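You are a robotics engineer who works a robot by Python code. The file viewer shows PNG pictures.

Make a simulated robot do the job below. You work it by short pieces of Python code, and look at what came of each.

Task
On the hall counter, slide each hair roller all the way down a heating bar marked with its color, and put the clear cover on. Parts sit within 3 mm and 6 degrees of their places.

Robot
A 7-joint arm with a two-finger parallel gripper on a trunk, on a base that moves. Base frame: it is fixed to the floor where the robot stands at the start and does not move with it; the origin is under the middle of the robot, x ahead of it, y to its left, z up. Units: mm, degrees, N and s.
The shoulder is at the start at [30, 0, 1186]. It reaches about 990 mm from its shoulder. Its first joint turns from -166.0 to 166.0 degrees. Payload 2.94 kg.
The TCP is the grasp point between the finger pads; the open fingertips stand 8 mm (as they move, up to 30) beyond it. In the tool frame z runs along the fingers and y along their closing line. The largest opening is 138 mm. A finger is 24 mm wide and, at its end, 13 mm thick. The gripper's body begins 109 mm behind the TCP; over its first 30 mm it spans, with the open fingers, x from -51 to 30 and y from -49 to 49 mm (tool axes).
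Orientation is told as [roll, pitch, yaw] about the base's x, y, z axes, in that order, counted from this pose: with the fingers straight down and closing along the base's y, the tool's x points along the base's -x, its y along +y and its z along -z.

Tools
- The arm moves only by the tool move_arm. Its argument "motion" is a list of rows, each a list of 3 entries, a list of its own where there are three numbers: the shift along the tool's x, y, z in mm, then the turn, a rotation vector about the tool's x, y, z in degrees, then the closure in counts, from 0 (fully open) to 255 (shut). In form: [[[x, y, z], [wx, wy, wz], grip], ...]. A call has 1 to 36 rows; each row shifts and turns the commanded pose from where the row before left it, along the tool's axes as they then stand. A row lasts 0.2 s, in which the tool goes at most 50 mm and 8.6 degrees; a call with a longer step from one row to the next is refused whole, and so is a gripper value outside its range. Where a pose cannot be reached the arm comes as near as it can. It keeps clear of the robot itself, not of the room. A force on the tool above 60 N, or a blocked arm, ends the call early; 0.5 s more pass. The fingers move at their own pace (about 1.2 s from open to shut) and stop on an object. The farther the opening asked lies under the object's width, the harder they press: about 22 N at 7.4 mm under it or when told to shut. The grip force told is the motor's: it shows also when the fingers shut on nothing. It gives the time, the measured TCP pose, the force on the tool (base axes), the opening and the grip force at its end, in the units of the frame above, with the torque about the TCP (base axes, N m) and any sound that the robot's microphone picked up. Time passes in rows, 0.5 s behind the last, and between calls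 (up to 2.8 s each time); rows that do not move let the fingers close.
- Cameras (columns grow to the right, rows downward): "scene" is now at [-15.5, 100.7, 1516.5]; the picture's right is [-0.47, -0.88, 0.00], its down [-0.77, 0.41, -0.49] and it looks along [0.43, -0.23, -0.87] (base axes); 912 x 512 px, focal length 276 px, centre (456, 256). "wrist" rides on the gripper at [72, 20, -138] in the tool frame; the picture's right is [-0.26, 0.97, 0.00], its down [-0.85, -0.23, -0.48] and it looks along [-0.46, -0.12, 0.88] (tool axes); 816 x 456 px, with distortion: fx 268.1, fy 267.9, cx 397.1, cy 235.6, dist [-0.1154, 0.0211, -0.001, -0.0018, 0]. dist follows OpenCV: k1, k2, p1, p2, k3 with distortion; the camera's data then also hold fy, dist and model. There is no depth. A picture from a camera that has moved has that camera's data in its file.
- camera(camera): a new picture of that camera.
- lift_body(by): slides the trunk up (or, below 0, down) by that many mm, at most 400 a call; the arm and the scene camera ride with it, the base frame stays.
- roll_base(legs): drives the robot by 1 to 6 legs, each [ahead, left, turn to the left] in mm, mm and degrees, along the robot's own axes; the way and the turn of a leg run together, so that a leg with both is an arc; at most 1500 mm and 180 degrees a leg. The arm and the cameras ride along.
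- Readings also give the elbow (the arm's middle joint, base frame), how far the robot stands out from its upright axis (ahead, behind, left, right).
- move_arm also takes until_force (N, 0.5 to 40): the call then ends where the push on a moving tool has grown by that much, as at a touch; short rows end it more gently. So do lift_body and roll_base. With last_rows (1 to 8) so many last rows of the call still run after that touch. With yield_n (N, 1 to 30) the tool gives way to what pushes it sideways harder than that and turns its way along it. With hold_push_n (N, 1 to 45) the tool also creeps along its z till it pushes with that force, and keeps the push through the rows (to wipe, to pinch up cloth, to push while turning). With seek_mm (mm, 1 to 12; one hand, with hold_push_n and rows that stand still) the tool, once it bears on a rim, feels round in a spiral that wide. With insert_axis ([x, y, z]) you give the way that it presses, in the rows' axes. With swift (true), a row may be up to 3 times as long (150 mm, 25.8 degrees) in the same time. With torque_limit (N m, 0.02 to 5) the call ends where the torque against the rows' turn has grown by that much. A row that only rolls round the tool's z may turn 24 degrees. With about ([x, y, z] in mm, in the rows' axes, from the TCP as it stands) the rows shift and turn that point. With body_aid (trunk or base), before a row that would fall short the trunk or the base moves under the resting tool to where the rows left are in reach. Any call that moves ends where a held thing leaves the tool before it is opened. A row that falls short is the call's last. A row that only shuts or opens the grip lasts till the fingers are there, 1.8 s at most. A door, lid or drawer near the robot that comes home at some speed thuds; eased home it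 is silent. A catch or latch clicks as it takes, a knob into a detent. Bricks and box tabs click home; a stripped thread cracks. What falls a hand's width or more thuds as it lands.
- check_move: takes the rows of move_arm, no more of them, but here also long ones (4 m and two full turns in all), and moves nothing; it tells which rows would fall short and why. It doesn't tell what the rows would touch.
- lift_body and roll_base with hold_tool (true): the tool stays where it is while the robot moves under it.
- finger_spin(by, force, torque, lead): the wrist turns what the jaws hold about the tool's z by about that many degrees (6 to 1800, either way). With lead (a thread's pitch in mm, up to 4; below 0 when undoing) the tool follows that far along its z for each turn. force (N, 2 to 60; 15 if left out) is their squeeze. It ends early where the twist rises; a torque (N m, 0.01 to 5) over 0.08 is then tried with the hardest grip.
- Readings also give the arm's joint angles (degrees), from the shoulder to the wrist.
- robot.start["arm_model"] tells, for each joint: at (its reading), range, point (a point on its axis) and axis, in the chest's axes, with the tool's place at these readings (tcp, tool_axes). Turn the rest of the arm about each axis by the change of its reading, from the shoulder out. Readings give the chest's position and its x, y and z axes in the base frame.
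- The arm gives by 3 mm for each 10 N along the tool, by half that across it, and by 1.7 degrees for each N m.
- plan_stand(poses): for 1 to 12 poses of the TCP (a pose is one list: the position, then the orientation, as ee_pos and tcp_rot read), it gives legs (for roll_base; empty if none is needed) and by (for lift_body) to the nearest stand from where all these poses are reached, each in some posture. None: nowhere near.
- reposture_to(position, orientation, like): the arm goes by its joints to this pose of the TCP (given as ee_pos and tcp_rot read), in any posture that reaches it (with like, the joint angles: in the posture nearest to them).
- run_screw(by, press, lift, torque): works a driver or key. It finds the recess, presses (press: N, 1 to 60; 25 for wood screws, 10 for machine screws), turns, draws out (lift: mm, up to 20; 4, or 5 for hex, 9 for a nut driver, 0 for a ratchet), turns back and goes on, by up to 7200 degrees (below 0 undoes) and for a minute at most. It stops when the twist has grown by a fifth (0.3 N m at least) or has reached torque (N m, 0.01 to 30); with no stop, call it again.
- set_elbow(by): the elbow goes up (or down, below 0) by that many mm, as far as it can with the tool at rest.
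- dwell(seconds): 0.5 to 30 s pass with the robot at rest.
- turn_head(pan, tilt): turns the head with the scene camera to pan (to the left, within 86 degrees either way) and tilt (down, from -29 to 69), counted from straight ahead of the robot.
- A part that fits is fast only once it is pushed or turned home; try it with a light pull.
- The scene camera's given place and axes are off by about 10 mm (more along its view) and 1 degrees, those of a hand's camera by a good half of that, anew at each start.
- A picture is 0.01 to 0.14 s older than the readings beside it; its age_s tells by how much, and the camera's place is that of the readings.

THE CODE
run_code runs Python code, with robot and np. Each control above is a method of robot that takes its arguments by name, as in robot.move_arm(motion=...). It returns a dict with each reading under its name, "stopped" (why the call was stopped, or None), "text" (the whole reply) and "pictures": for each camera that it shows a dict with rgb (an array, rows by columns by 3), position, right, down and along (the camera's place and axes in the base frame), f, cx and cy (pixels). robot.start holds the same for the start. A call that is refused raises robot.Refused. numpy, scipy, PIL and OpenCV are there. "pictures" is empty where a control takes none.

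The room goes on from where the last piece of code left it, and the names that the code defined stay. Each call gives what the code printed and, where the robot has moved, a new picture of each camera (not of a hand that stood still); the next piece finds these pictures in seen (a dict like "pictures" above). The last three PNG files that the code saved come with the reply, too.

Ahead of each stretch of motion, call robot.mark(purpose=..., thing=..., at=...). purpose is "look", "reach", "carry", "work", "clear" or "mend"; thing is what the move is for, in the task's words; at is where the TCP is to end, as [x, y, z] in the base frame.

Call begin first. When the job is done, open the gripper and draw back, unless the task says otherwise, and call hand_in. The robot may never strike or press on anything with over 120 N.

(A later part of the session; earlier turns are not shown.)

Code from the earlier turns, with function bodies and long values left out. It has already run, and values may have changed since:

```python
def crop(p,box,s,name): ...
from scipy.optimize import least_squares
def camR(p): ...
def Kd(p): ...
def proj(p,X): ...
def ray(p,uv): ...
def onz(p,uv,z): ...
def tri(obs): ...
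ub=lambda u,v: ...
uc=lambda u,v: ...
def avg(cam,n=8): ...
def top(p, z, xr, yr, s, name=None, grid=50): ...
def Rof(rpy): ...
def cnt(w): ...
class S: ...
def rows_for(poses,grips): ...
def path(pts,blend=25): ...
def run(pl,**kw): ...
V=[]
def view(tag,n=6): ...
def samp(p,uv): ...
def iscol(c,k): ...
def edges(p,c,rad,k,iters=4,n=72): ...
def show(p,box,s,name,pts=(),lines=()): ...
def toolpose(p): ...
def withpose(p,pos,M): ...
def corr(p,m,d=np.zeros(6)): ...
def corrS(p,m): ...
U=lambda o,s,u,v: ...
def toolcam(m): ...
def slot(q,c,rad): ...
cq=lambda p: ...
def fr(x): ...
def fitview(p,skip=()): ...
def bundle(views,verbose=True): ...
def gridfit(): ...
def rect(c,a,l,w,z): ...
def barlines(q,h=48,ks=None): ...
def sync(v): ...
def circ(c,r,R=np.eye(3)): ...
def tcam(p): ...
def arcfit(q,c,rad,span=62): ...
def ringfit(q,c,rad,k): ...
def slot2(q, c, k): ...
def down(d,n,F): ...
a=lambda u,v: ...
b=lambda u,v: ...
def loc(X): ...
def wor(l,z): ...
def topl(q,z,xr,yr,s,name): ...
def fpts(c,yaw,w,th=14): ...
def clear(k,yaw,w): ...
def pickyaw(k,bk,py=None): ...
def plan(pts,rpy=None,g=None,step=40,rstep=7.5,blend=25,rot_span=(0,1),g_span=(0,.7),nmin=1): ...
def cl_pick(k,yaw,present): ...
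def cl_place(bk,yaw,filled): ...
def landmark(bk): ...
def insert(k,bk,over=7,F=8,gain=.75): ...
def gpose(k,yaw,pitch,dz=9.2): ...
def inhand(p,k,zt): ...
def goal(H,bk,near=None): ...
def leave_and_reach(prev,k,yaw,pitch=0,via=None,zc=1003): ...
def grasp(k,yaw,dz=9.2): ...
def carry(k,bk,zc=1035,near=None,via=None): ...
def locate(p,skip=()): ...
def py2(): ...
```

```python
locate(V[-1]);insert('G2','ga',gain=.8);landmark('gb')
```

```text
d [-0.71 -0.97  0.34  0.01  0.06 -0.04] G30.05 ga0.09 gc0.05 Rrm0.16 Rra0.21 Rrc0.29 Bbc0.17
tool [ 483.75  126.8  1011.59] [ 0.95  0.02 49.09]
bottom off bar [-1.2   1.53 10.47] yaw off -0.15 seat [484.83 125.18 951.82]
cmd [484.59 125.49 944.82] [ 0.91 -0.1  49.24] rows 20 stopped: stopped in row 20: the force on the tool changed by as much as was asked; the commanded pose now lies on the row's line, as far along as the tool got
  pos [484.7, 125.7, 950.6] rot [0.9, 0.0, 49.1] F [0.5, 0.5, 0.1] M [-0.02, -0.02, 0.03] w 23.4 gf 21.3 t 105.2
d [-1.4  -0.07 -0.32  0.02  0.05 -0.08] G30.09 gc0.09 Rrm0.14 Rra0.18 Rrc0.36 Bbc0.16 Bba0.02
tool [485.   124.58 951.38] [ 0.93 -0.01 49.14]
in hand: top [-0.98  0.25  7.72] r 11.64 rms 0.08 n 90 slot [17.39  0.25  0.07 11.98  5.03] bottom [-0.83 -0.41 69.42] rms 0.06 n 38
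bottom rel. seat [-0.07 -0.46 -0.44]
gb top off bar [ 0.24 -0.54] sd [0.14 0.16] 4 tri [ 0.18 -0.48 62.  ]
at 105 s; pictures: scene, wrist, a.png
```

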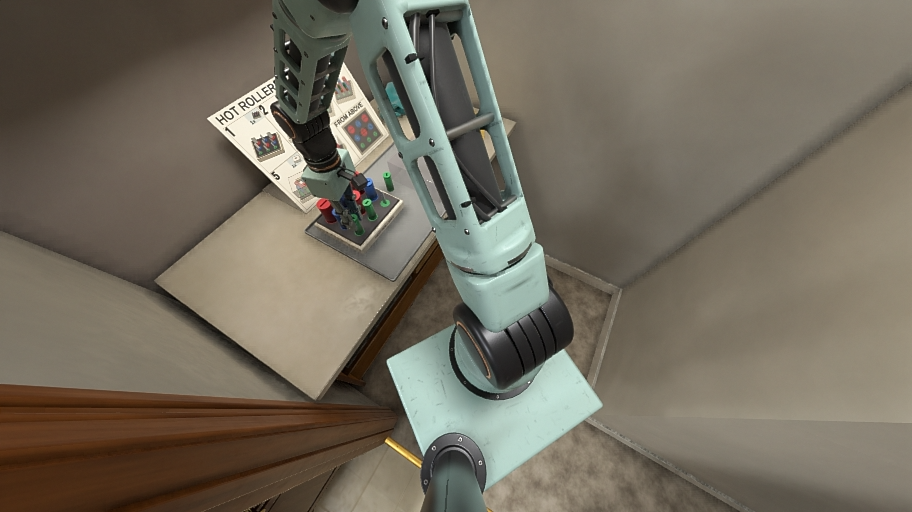

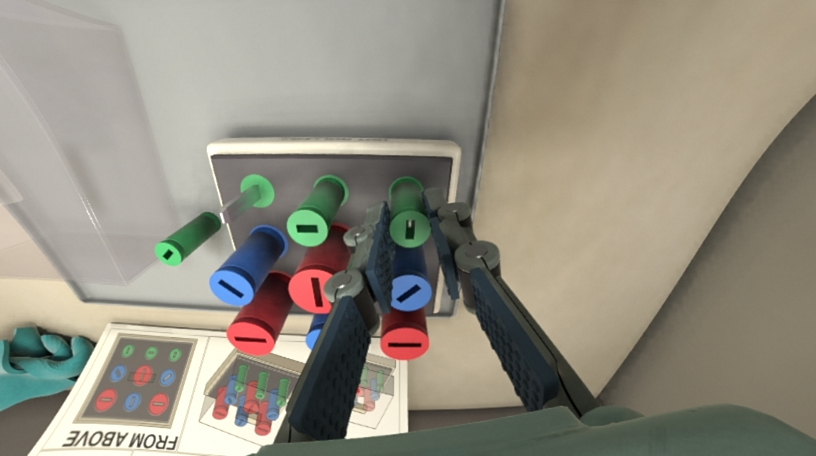

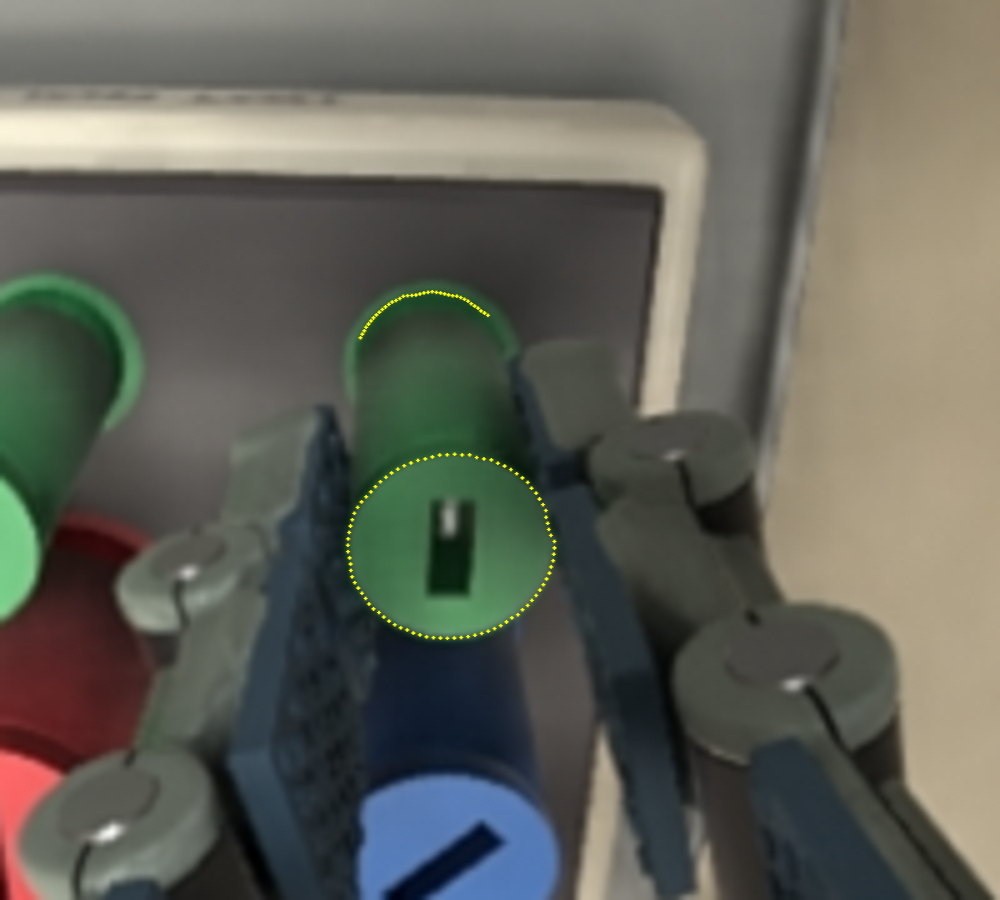

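```python
if leave_and_reach('G2','G3',pickyaw('G3','gc')-32,zc=1000): grasp('G3',pickyaw('G3','gc')-32)
```

```text
cmd [485.   124.58 951.38] [ 0.93 -0.01 49.14] rows 1 stopped: None
  pos [484.6, 125.7, 950.5] rot [0.9, 0.0, 49.1] F [-0.3, -0.4, -0.1] M [-0.01, -0.03, 0.0] w 29.4 gf 0.0 t 105.7
   mean force: [0.06, 0.05, 0.29]
cmd [629.   -13.74 947.34] [  0.    0.  -49.6] rows 21 stopped: None
  pos [629.5, -12.5, 944.6] rot [0.0, -0.1, -49.5] F [-0.8, -0.2, 0.0] M [0.02, -0.01, -0.02] w 32.7 gf 0.1 t 110.2
d [ 0.46 -0.04 -0.23  0.02 -0.06  0.1 ] gc0.02 Rrc0.21 Bbc0.03
tool [628.45 -11.69 945.28] [ -0.02  -0.08 -49.29]
G3 at [628.84 -13.39 904.14] r 11.50 was [629.   -13.74 904.14] slot [-16.48  -0.05  -0.07  11.75   4.76] was -17.6
cmd [628.76 -13.05 913.34] [ -0.     0.   -48.48] rows 6 stopped: None
  pos [629.3, -15.6, 913.8] rot [0.0, 0.0, -48.4] F [1.4, -0.1, -0.4] M [0.01, -0.01, 0.03] w 23.2 gf 21.6 t 112.6
   mean force: [0.17, -0.09, 0.04]
d [ 0.91  0.68 -0.51  0.02 -0.13  0.02] gc0.04 Bbc0.01
tool [628.8  -14.37 913.93] [ -0.01  -0.11 -48.33]
in hand: top [-0.   -0.22  9.79] r 11.48 rms 0.06 n 85 slot [-31.59  -0.07  -0.02  11.9    4.88] bottom [-0.01  0.61 71.49] rms 0.05 n 41
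at 113 s; pictures: scene, wrist, a.png
```

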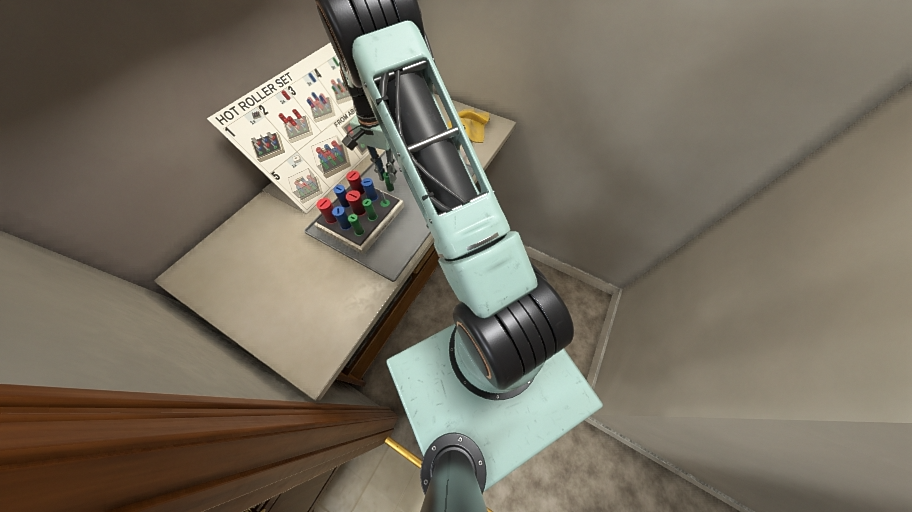

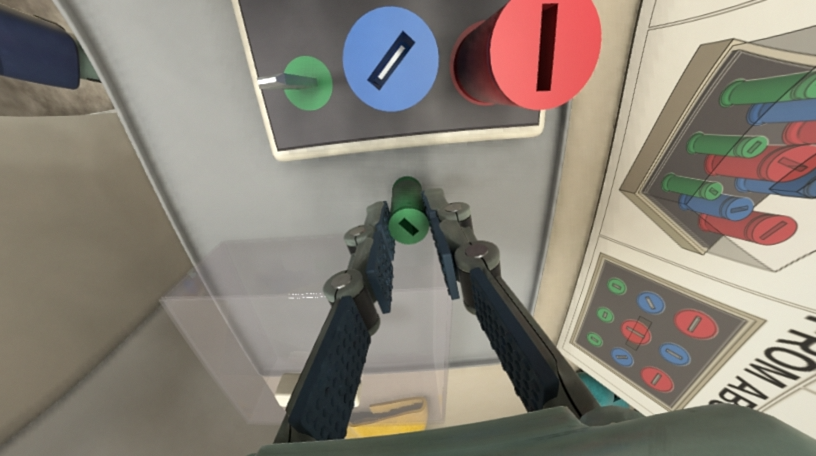

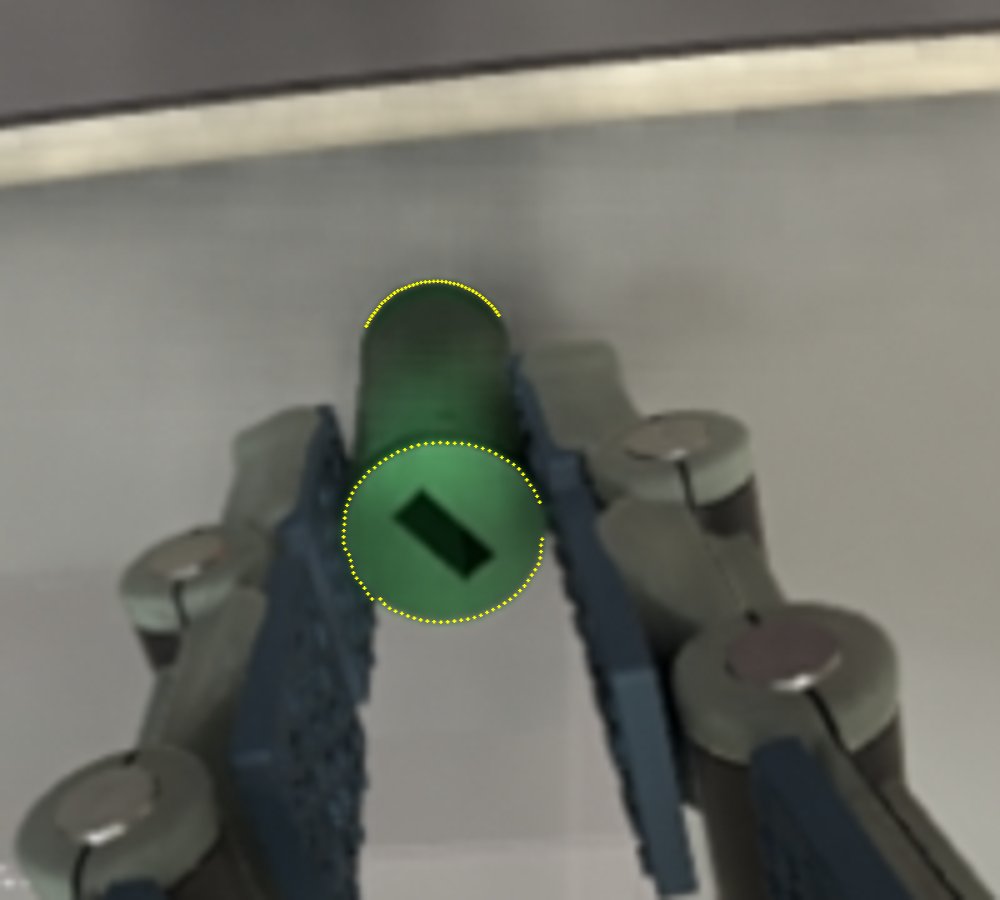

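```python
carry('G3','gc',zc=1030)
```

```text
cmd [ 546.99   28.34 1012.19] [-0.76  0.    0.64] rows 12 stopped: None
  pos [549.0, 28.7, 1013.1] rot [-0.7, 0.3, 0.1] F [-0.5, 0.0, 0.1] M [0.0, 0.04, 0.03] w 23.2 gf 21.7 t 115.5
d [-0.6   0.33  0.17  0.08  0.01 -0.02] Rrm0.09 Rra0.17 Bbm0.13 Bba0.12 Ggb0.09
tool [ 548.42   27.84 1013.36] [-0.63  0.12  0.26]
in hand: top [-0.03 -0.2   9.79] r 11.53 rms 0.08 n 90 slot [-30.97  -0.08  -0.03  11.82   4.8 ] bottom [ 0.14  0.57 71.49] rms 0.07 n 41
bottom off bar [ 1.13 -0.37 10.17] yaw off -1.00 seat [546.93  28.32 953.89]
at 115 s; pictures: scene, wrist, a.png
```

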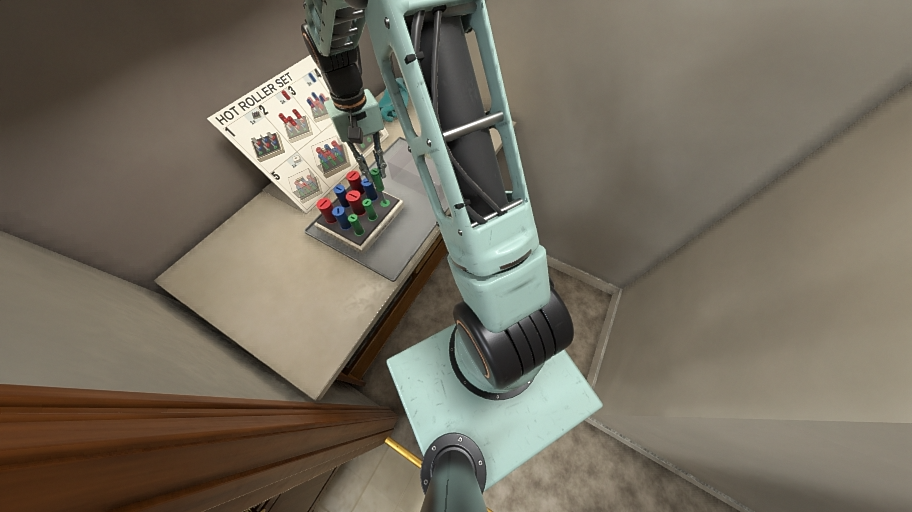

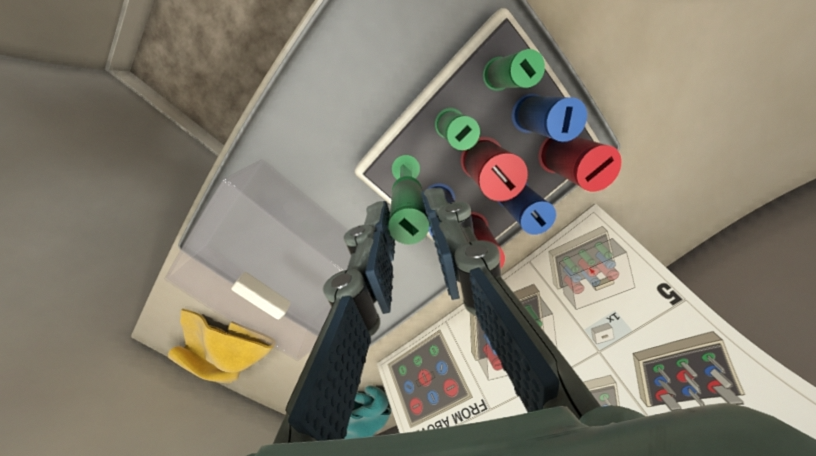

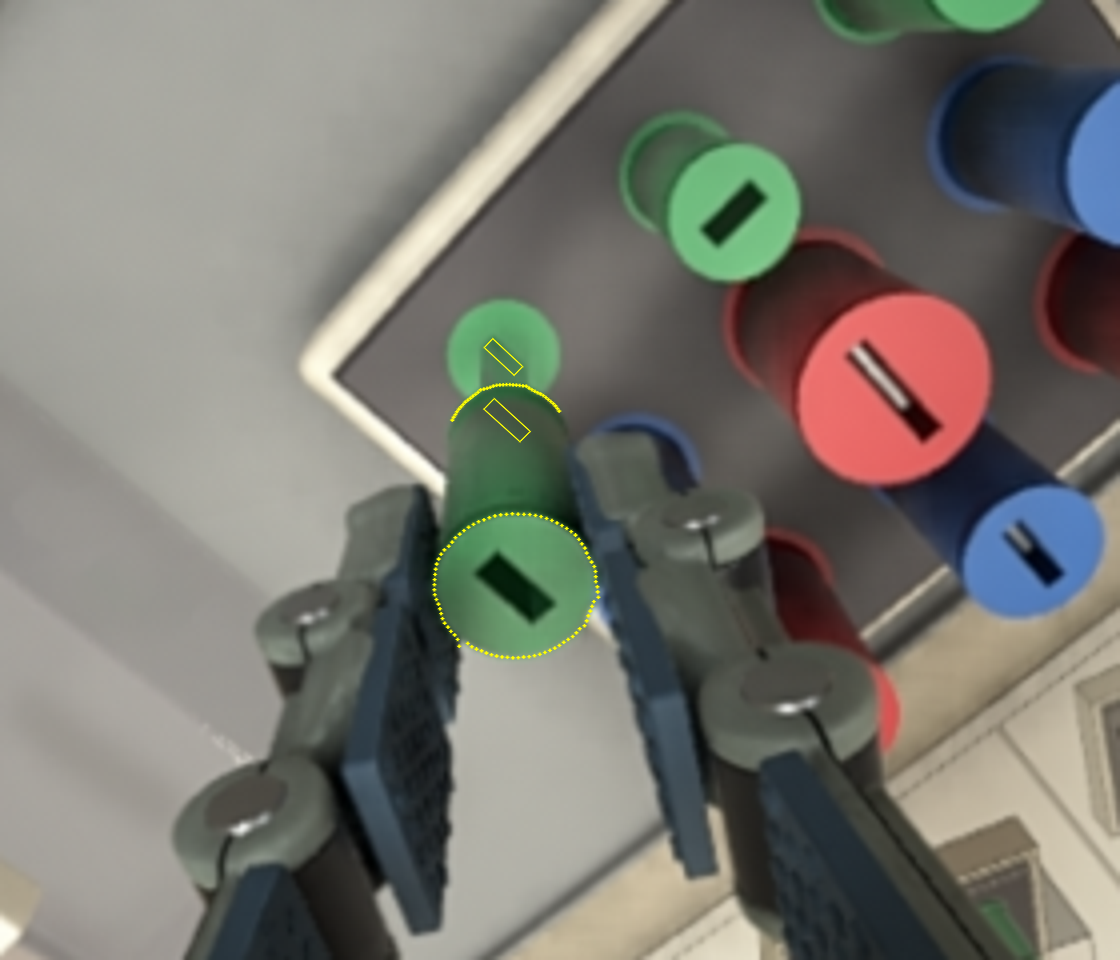

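```python
locate(V[-1]);insert('G3','gc',gain=.8);landmark('ga')
VT={p['tag']:p for p in V};print(list(VT))
def enh(p,lo=90,g=2.6):
    q=dict(p);q['rgb']=np.clip((p['f32']-lo)*g,0,255).astype(np.uint8);return q
crop(enh(VT['overgb']),(10,70,310,320),4.5,'b.png');crop(enh(VT['overbc']),(10,0,330,280),4.2,'c.png')
```

```text
d [-0.67  0.37  0.17  0.07 -0.02  0.  ] gc0.06 Rrm0.09 Rra0.18 Bbm0.13 Bba0.12 Ggb0.10
tool [ 548.42   27.86 1013.4 ] [-0.65  0.09  0.28]
bottom off bar [ 1.17 -0.37 10.2 ] yaw off -0.99 seat [546.93  28.32 953.89]
cmd [547.17  28.25 946.89] [-0.72 -0.16  1.27] rows 20 stopped: stopped in row 20: the force on the tool changed by as much as was asked; the commanded pose now lies on the row's line, as far along as the tool got
  pos [548.0, 27.9, 954.1] rot [-1.0, -0.2, 1.3] F [-0.2, -0.5, 0.5] M [-0.01, -0.01, 0.02] w 23.2 gf 21.6 t 120.0
d [ 0.03 -0.71 -0.05 -0.04  0.01 -0.06] Rrm0.07 Rra0.13 Bbm0.12 Bba0.05 Ggb0.10
tool [546.9   29.27 953.81] [-0.9  -0.34  1.21]
in hand: top [-0.13 -0.19  9.79] r 11.53 rms 0.09 n 89 slot [-30.92  -0.04  -0.05  11.85   4.81] bottom [ 0.22  0.38 71.49] rms 0.07 n 41
bottom rel. seat [ 0.11  0.54 -0.08]
ga top off bar [-0.15 -0.72] sd [0.03 0.02] 2 tri 
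['start', 'hoverR2', 'atR2', 'gripR2', 'overrm', 'seat rm', 'seat rm2', 'atR1', 'gripR1', 'overra', 'seatra', 'atR3', 'gripR3', 'overrc', 'seatrc', 'atB1', 'gripB1', 'overbc', 'seatbc', 'atB2', 'gripB2', 'overbm', 'seatbm', 'atB3', 'gripB3', 'overba', 'seatba', 'atG1', 'gripG1', 'overgb', 'seatgb', 'atG2', 'gripG2', 'overga', 'seatga', 'atG3', 'gripG3', 'overgc', 'seatgc']
at 120 s; pictures: scene, wrist, a.png, b.png, c.png
```

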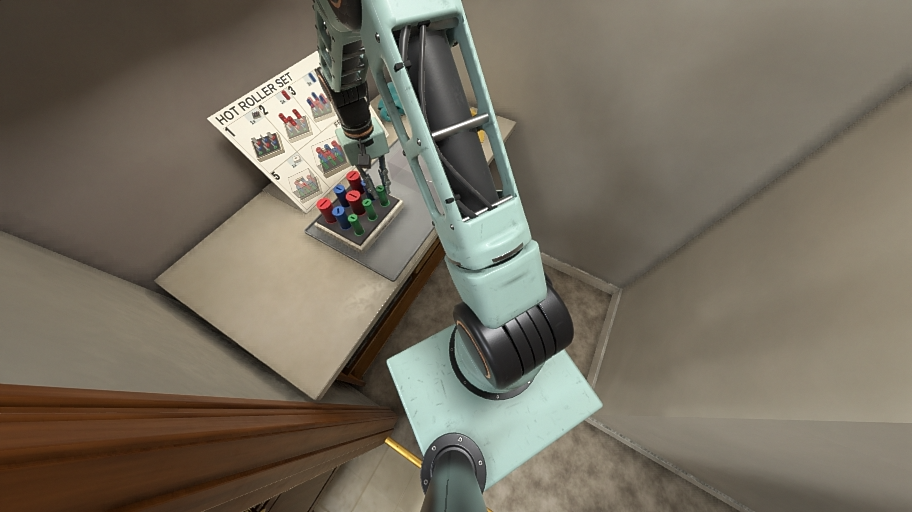

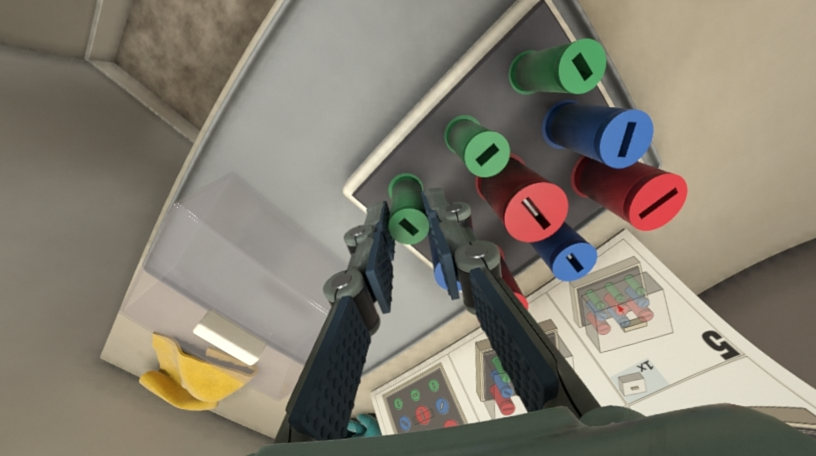

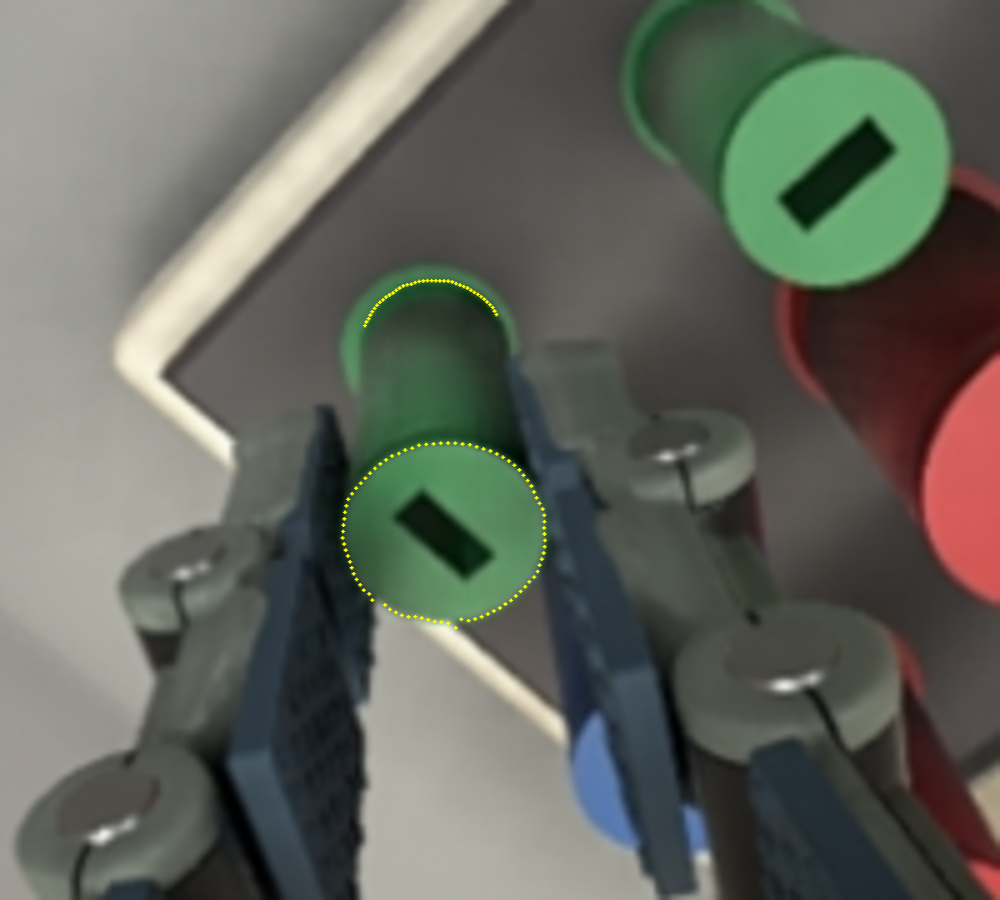

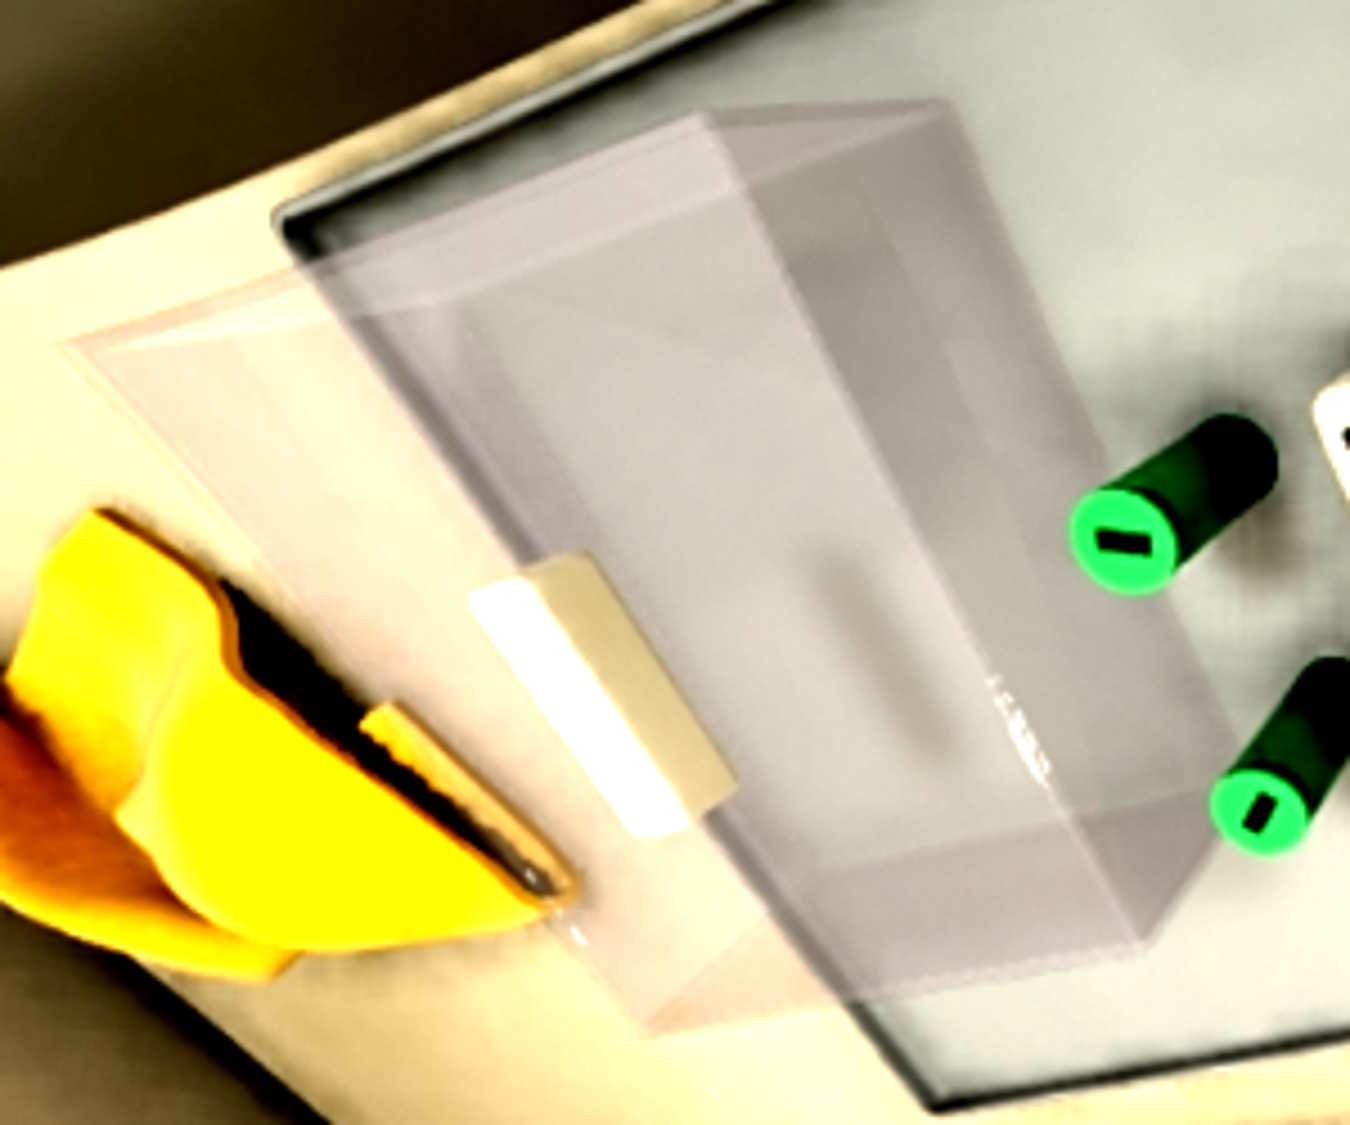

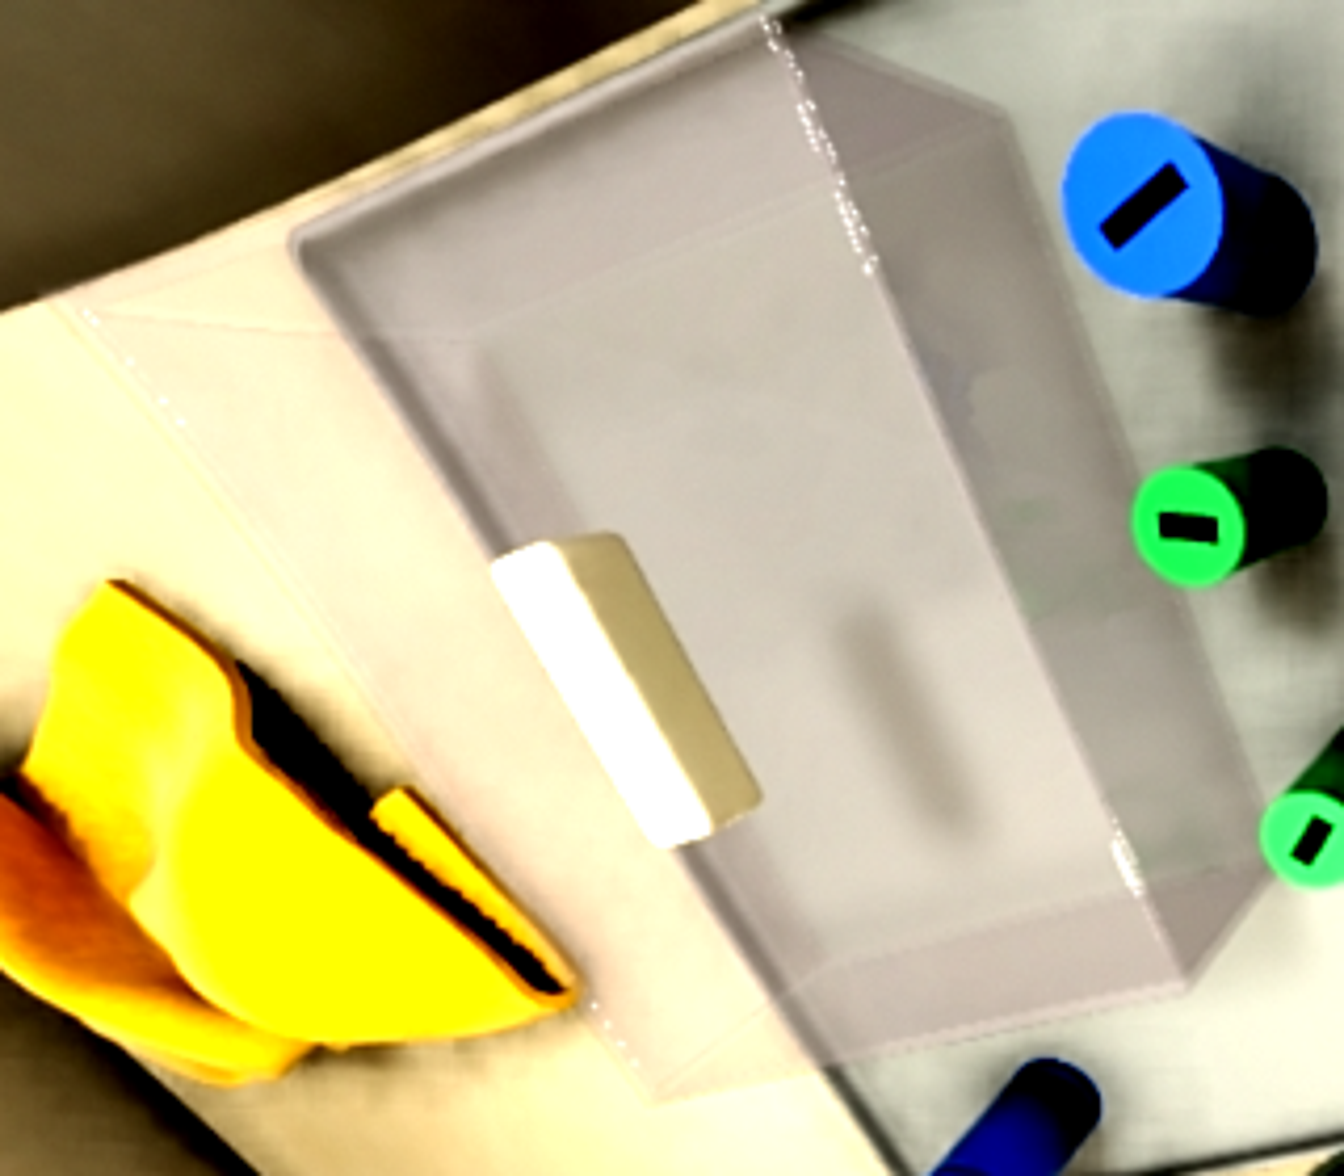

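```python
qa,qb=cq(VT['overgb']),cq(VT['overbc'])
a=lambda u,v:U((10,70),4.5,u,v);b=lambda u,v:U((10,0),4.2,u,v)
# sx(+ far), sy(+ left), level
CO=[(qa,-1,1,1,a(703,112)),(qa,-1,-1,1,a(58,343)),(qa,1,1,1,a(1146,955)),(qa,1,-1,1,a(645,1040)),(qa,-1,1,0,a(948,98)),(qb,-1,1,0,b(1008,112)),(qb,1,1,1,b(1188,994)),(qb,1,-1,1,b(656,1103)),
(qa,-1,-1,3,a(465,595)),(qa,1,-1,3,a(636,840)),(qa,-1,1,2,a(587,548)),(qa,1,1,2,a(740,790)),(qb,-1,-1,3,b(488,563)),(qb,1,-1,3,b(659,851)),(qb,-1,1,2,b(621,531)),(qb,1,1,2,b(765,803))]
def cpt(x,sx,sy,lv):
    an=np.radians(x[2]);l,w=(x[3],x[4]) if lv<2 else (x[7],x[8]);z=[x[5],x[6],x[6],x[9]][lv]
    o=np.zeros(2) if lv<2 else x[10:12]
    return np.r_[x[:2]+(sx*l/2+o[0])*np.array([np.cos(an),np.sin(an)])+(sy*w/2+o[1])*np.array([-np.sin(an),np.cos(an)]),z]
f=least_squares(lambda x:np.concatenate([proj(q,cpt(x,sx,sy,lv))-uv for q,sx,sy,lv,uv in CO]),[624,-149,30,188,161,843,920,60,14,938,0,0]);CV=f.x;print(CV,f.fun.std())
def coverlines(q,x):
    L=[]
    for lv in range(4):
        c=[cpt(x,sx,sy,lv) for sx,sy in((1,1),(1,-1),(-1,-1),(-1,1),(1,1))];L.append(proj(q,np.concatenate([np.linspace(c[i],c[i+1],20) for i in range(4)])))
    return L
show(enh(VT['seatbc'],70,2),(0,0,340,320),4,'a.png',lines=coverlines(cq(VT['seatbc']),CV))
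# deck outline: dark to cream edge
def deckobs(q,D,half=3.5):
    out=[];cl=loc(q['position'])
    for side,(ax,sg) in enumerate(((0,-1),(0,1),(1,-1),(1,1))):
        near=sg*(cl[ax]-D[side])>0;z=D[4] if near else D[5]
        ts=np.linspace(D[2]+5,D[3]-5,25) if ax==0 else np.linspace(D[0]+5,D[1]-5,25)
        for t in ts:
            l=np.array([D[side],t] if ax==0 else [t,D[side]]);e=np.eye(2)[ax]*sg;X=wor(l,z)
            if (X-q['position'])@q['along']<.5*np.linalg.norm(X-q['position']):continue
            u=proj(q,X)
            if not(6<u[0]<809 and 6<u[1]<400):continue
            tg=proj(q,wor(l+e[::-1],z))-u;n=np.array([tg[1],-tg[0]]);n/=np.linalg.norm(n);n*=np.sign(n@(proj(q,wor(l+e,z))-u))
            s=np.linspace(-half,half*.7,61);C=samp(q,u+s[:,None]*n);I=C.mean(1);j0=np.argmax(np.diff(I));lo=I[max(0,j0-16):j0+1].min();hi=I[j0:j0+18].max()
            if hi-lo<60 or lo>115 or hi<135 or np.ptp(C[0])>16 or C[0,0]<C[0,1]:continue
            jj=max(0,j0-8);j=jj+np.argmax(I[jj:]>(lo+hi)/2)
            if j==0:continue
            out.append((side,near,q['position'],ray(q,u+n*np.interp((lo+hi)/2,I[j-1:j+1],s[j-1:j+1]))))
    return out
D=np.array([-73,80,-91,91,877,882.2])
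for it in range(2):
    ob=sum([deckobs(cq(p),D) for p in V if len(p['E'])>=4],[]);sd_=np.array([o[0] for o in ob]);nr=np.array([o[1] for o in ob]);P_=np.array([o[2] for o in ob]);R_=np.array([o[3] for o in ob])
    def rs(x):
        z=np.where(nr,x[4],x[5]);l=loc(P_+R_*((z-P_[:,2])/R_[:,2])[:,None]);return np.where(sd_<2,l[:,0]+np.radians(x[6])*l[:,1],l[:,1]-np.radians(x[6])*l[:,0])-x[sd_]
    f=least_squares(rs,np.r_[D,0],loss='cauchy',f_scale=.3);D=f.x[:6];print(f.x,np.median(np.abs(f.fun)),np.bincount(sd_))
print('deck size',D[1]-D[0],D[3]-D[2],'centre',(D[0]+D[1])/2,(D[2]+D[3])/2)
crop(VT['gripG3'],(600,20,816,290),5,'b.png')
```

```text
[ 624.6  -148.21   30.13  189.06  160.47  844.34  921.16   59.51   12.68  940.4     0.18   -2.41] 0.5160596554707807
[-73.46  81.32 -91.43  91.47 874.8  880.15   0.  ] 0.06518579629111798 [576 138 435 477]
[-73.44  81.3  -91.42  91.46 874.33 880.2    0.01] 0.0625429988719759 [671 130 431 481]
deck size 154.73597730830545 182.8810903016193 centre 3.9280609494188425 0.01674454899082889
at 120 s; pictures: a.png, b.png
```

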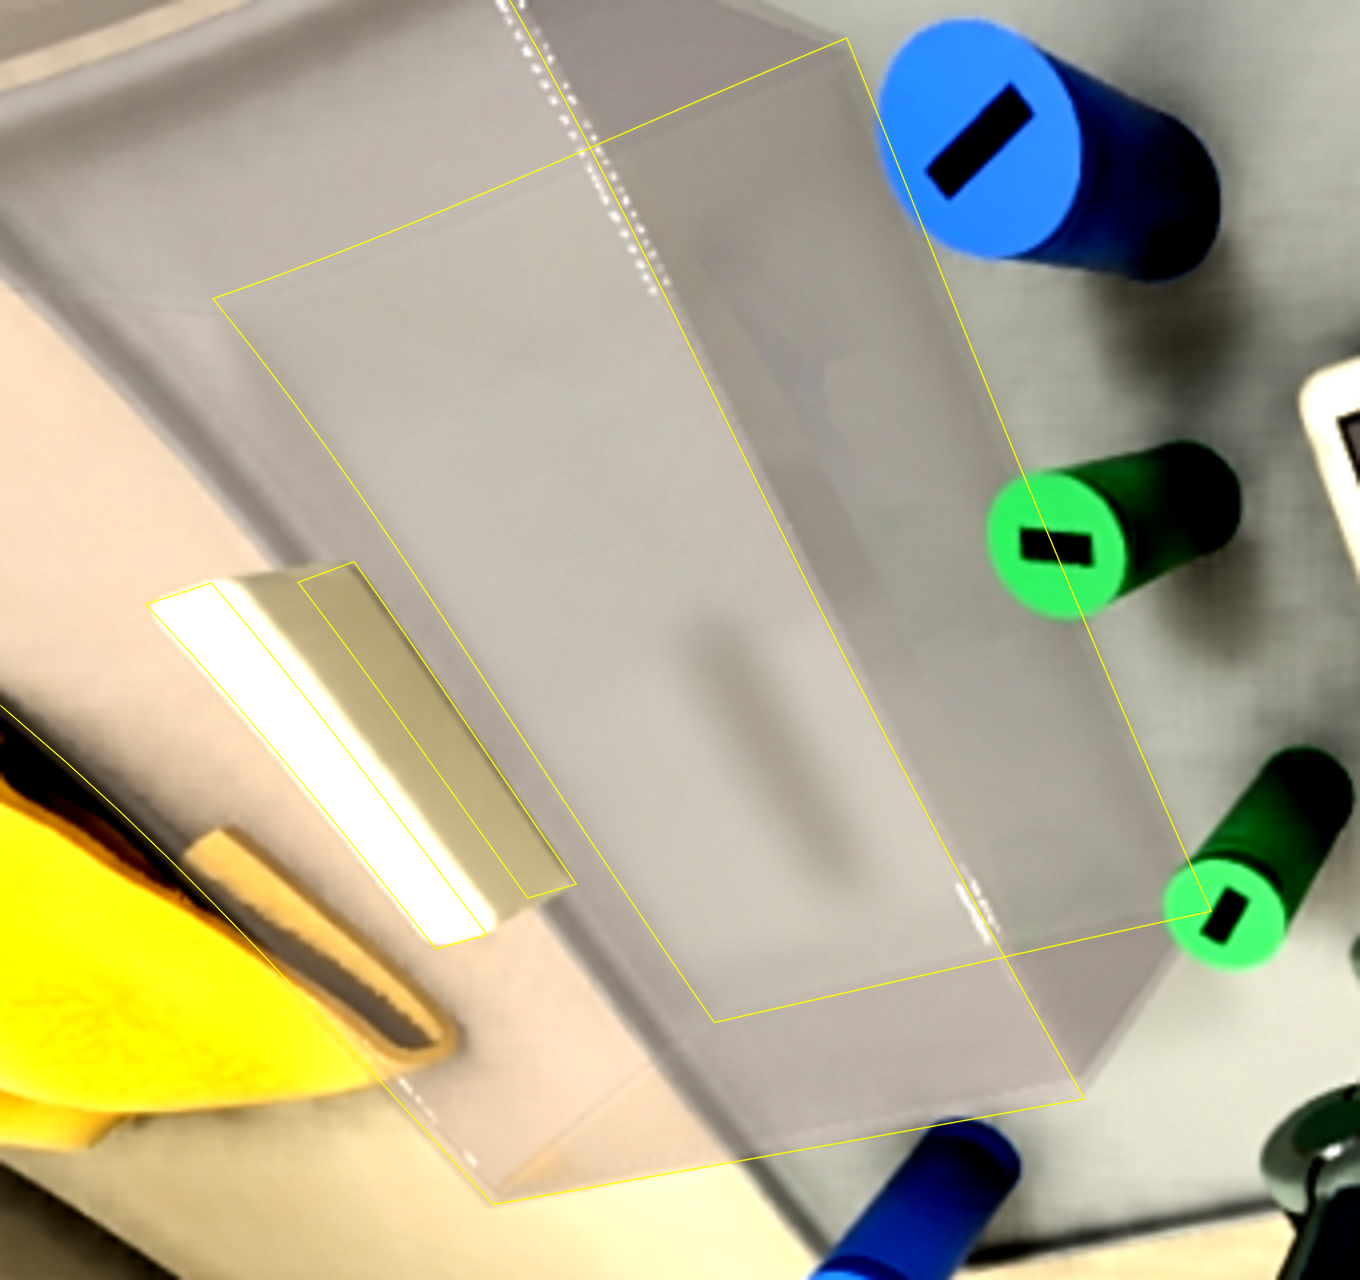

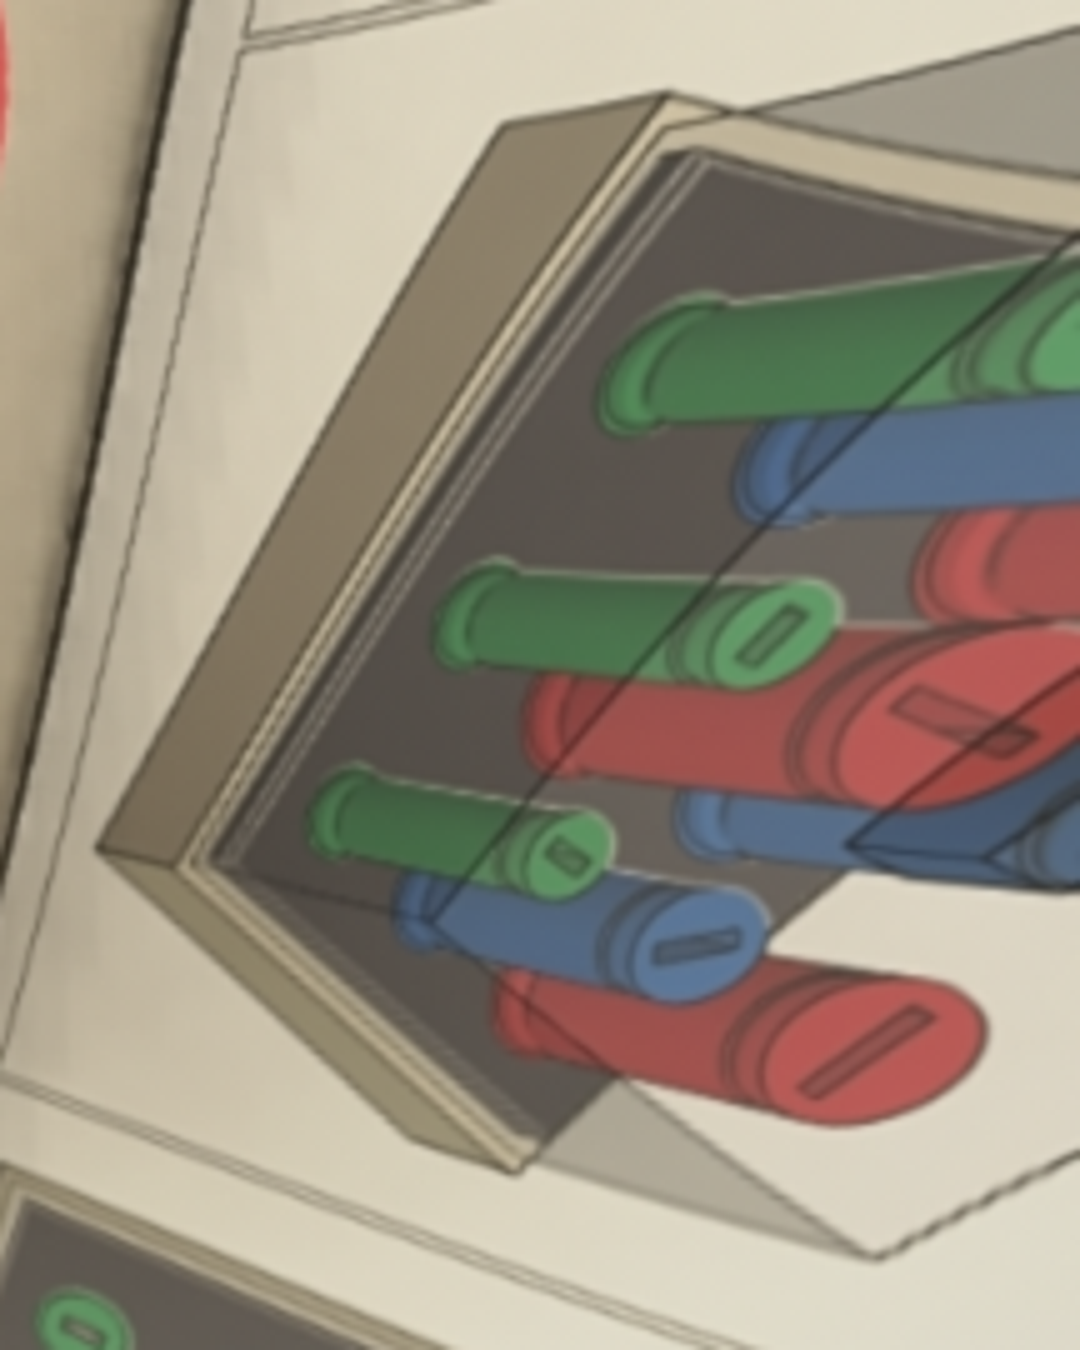

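```python
robot.mark(purpose='clear',thing='green hair roller',at=[float(a) for a in S.p])
run(([[[0,0,0],[0,0,0],cnt(30)]],S.p,S.R))
robot.mark(purpose='reach',thing='clear cover',at=[624.8,-148.6,954.])
pts=[[S.p[0],S.p[1],1005],[624.8,-148.6,1003],[624.8,-148.6,984]];L=path([S.p]+pts,25)[1][-1]
run(plan(pts,30.1,cnt(32),step=42,rot_span=(32/L,1-10/L),g_span=(.3,.7)))
v=view('atcover',10);locate(v)
CV2=np.array([624.6,-148.4,30.1,189.5,161.5,842.2,920.3,60,16,940.2,0,0])
show(enh(v,70,2),(0,0,816,456),1.9,'a.png',lines=coverlines(cq(v),CV2));show(v,(330,120,490,290),6,'b.png',lines=coverlines(cq(v),CV2)[2:])
```

```text
cmd [546.9   29.27 953.81] [-0.9  -0.34  1.21] rows 1 stopped: None
  pos [546.4, 29.0, 952.9] rot [-1.0, -0.3, 1.3] F [0.5, -0.1, -0.9] M [-0.01, -0.02, -0.02] w 29.6 gf 0.1 t 121.0
   mean force: [0.19, 0.21, -0.1]
cmd [ 624.8 -148.6  984. ] [ 0.   0.  30.1] rows 9 stopped: None
  pos [624.5, -147.6, 980.9] rot [0.2, 0.1, 30.0] F [-0.3, -0.9, 0.6] M [0.03, -0.01, -0.02] w 29.7 gf 0.0 t 123.2
d [ 0.1  -0.28  0.28  0.03 -0.09 -0.01] Rrm0.05 Rra0.22 Rrc0.31 Bbc0.23 Bbm0.01 Ggb0.13
tool [ 625.17 -147.3   981.36] [ 0.04  0.   30.16]
at 123 s; pictures: scene, wrist, a.png, b.png
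```

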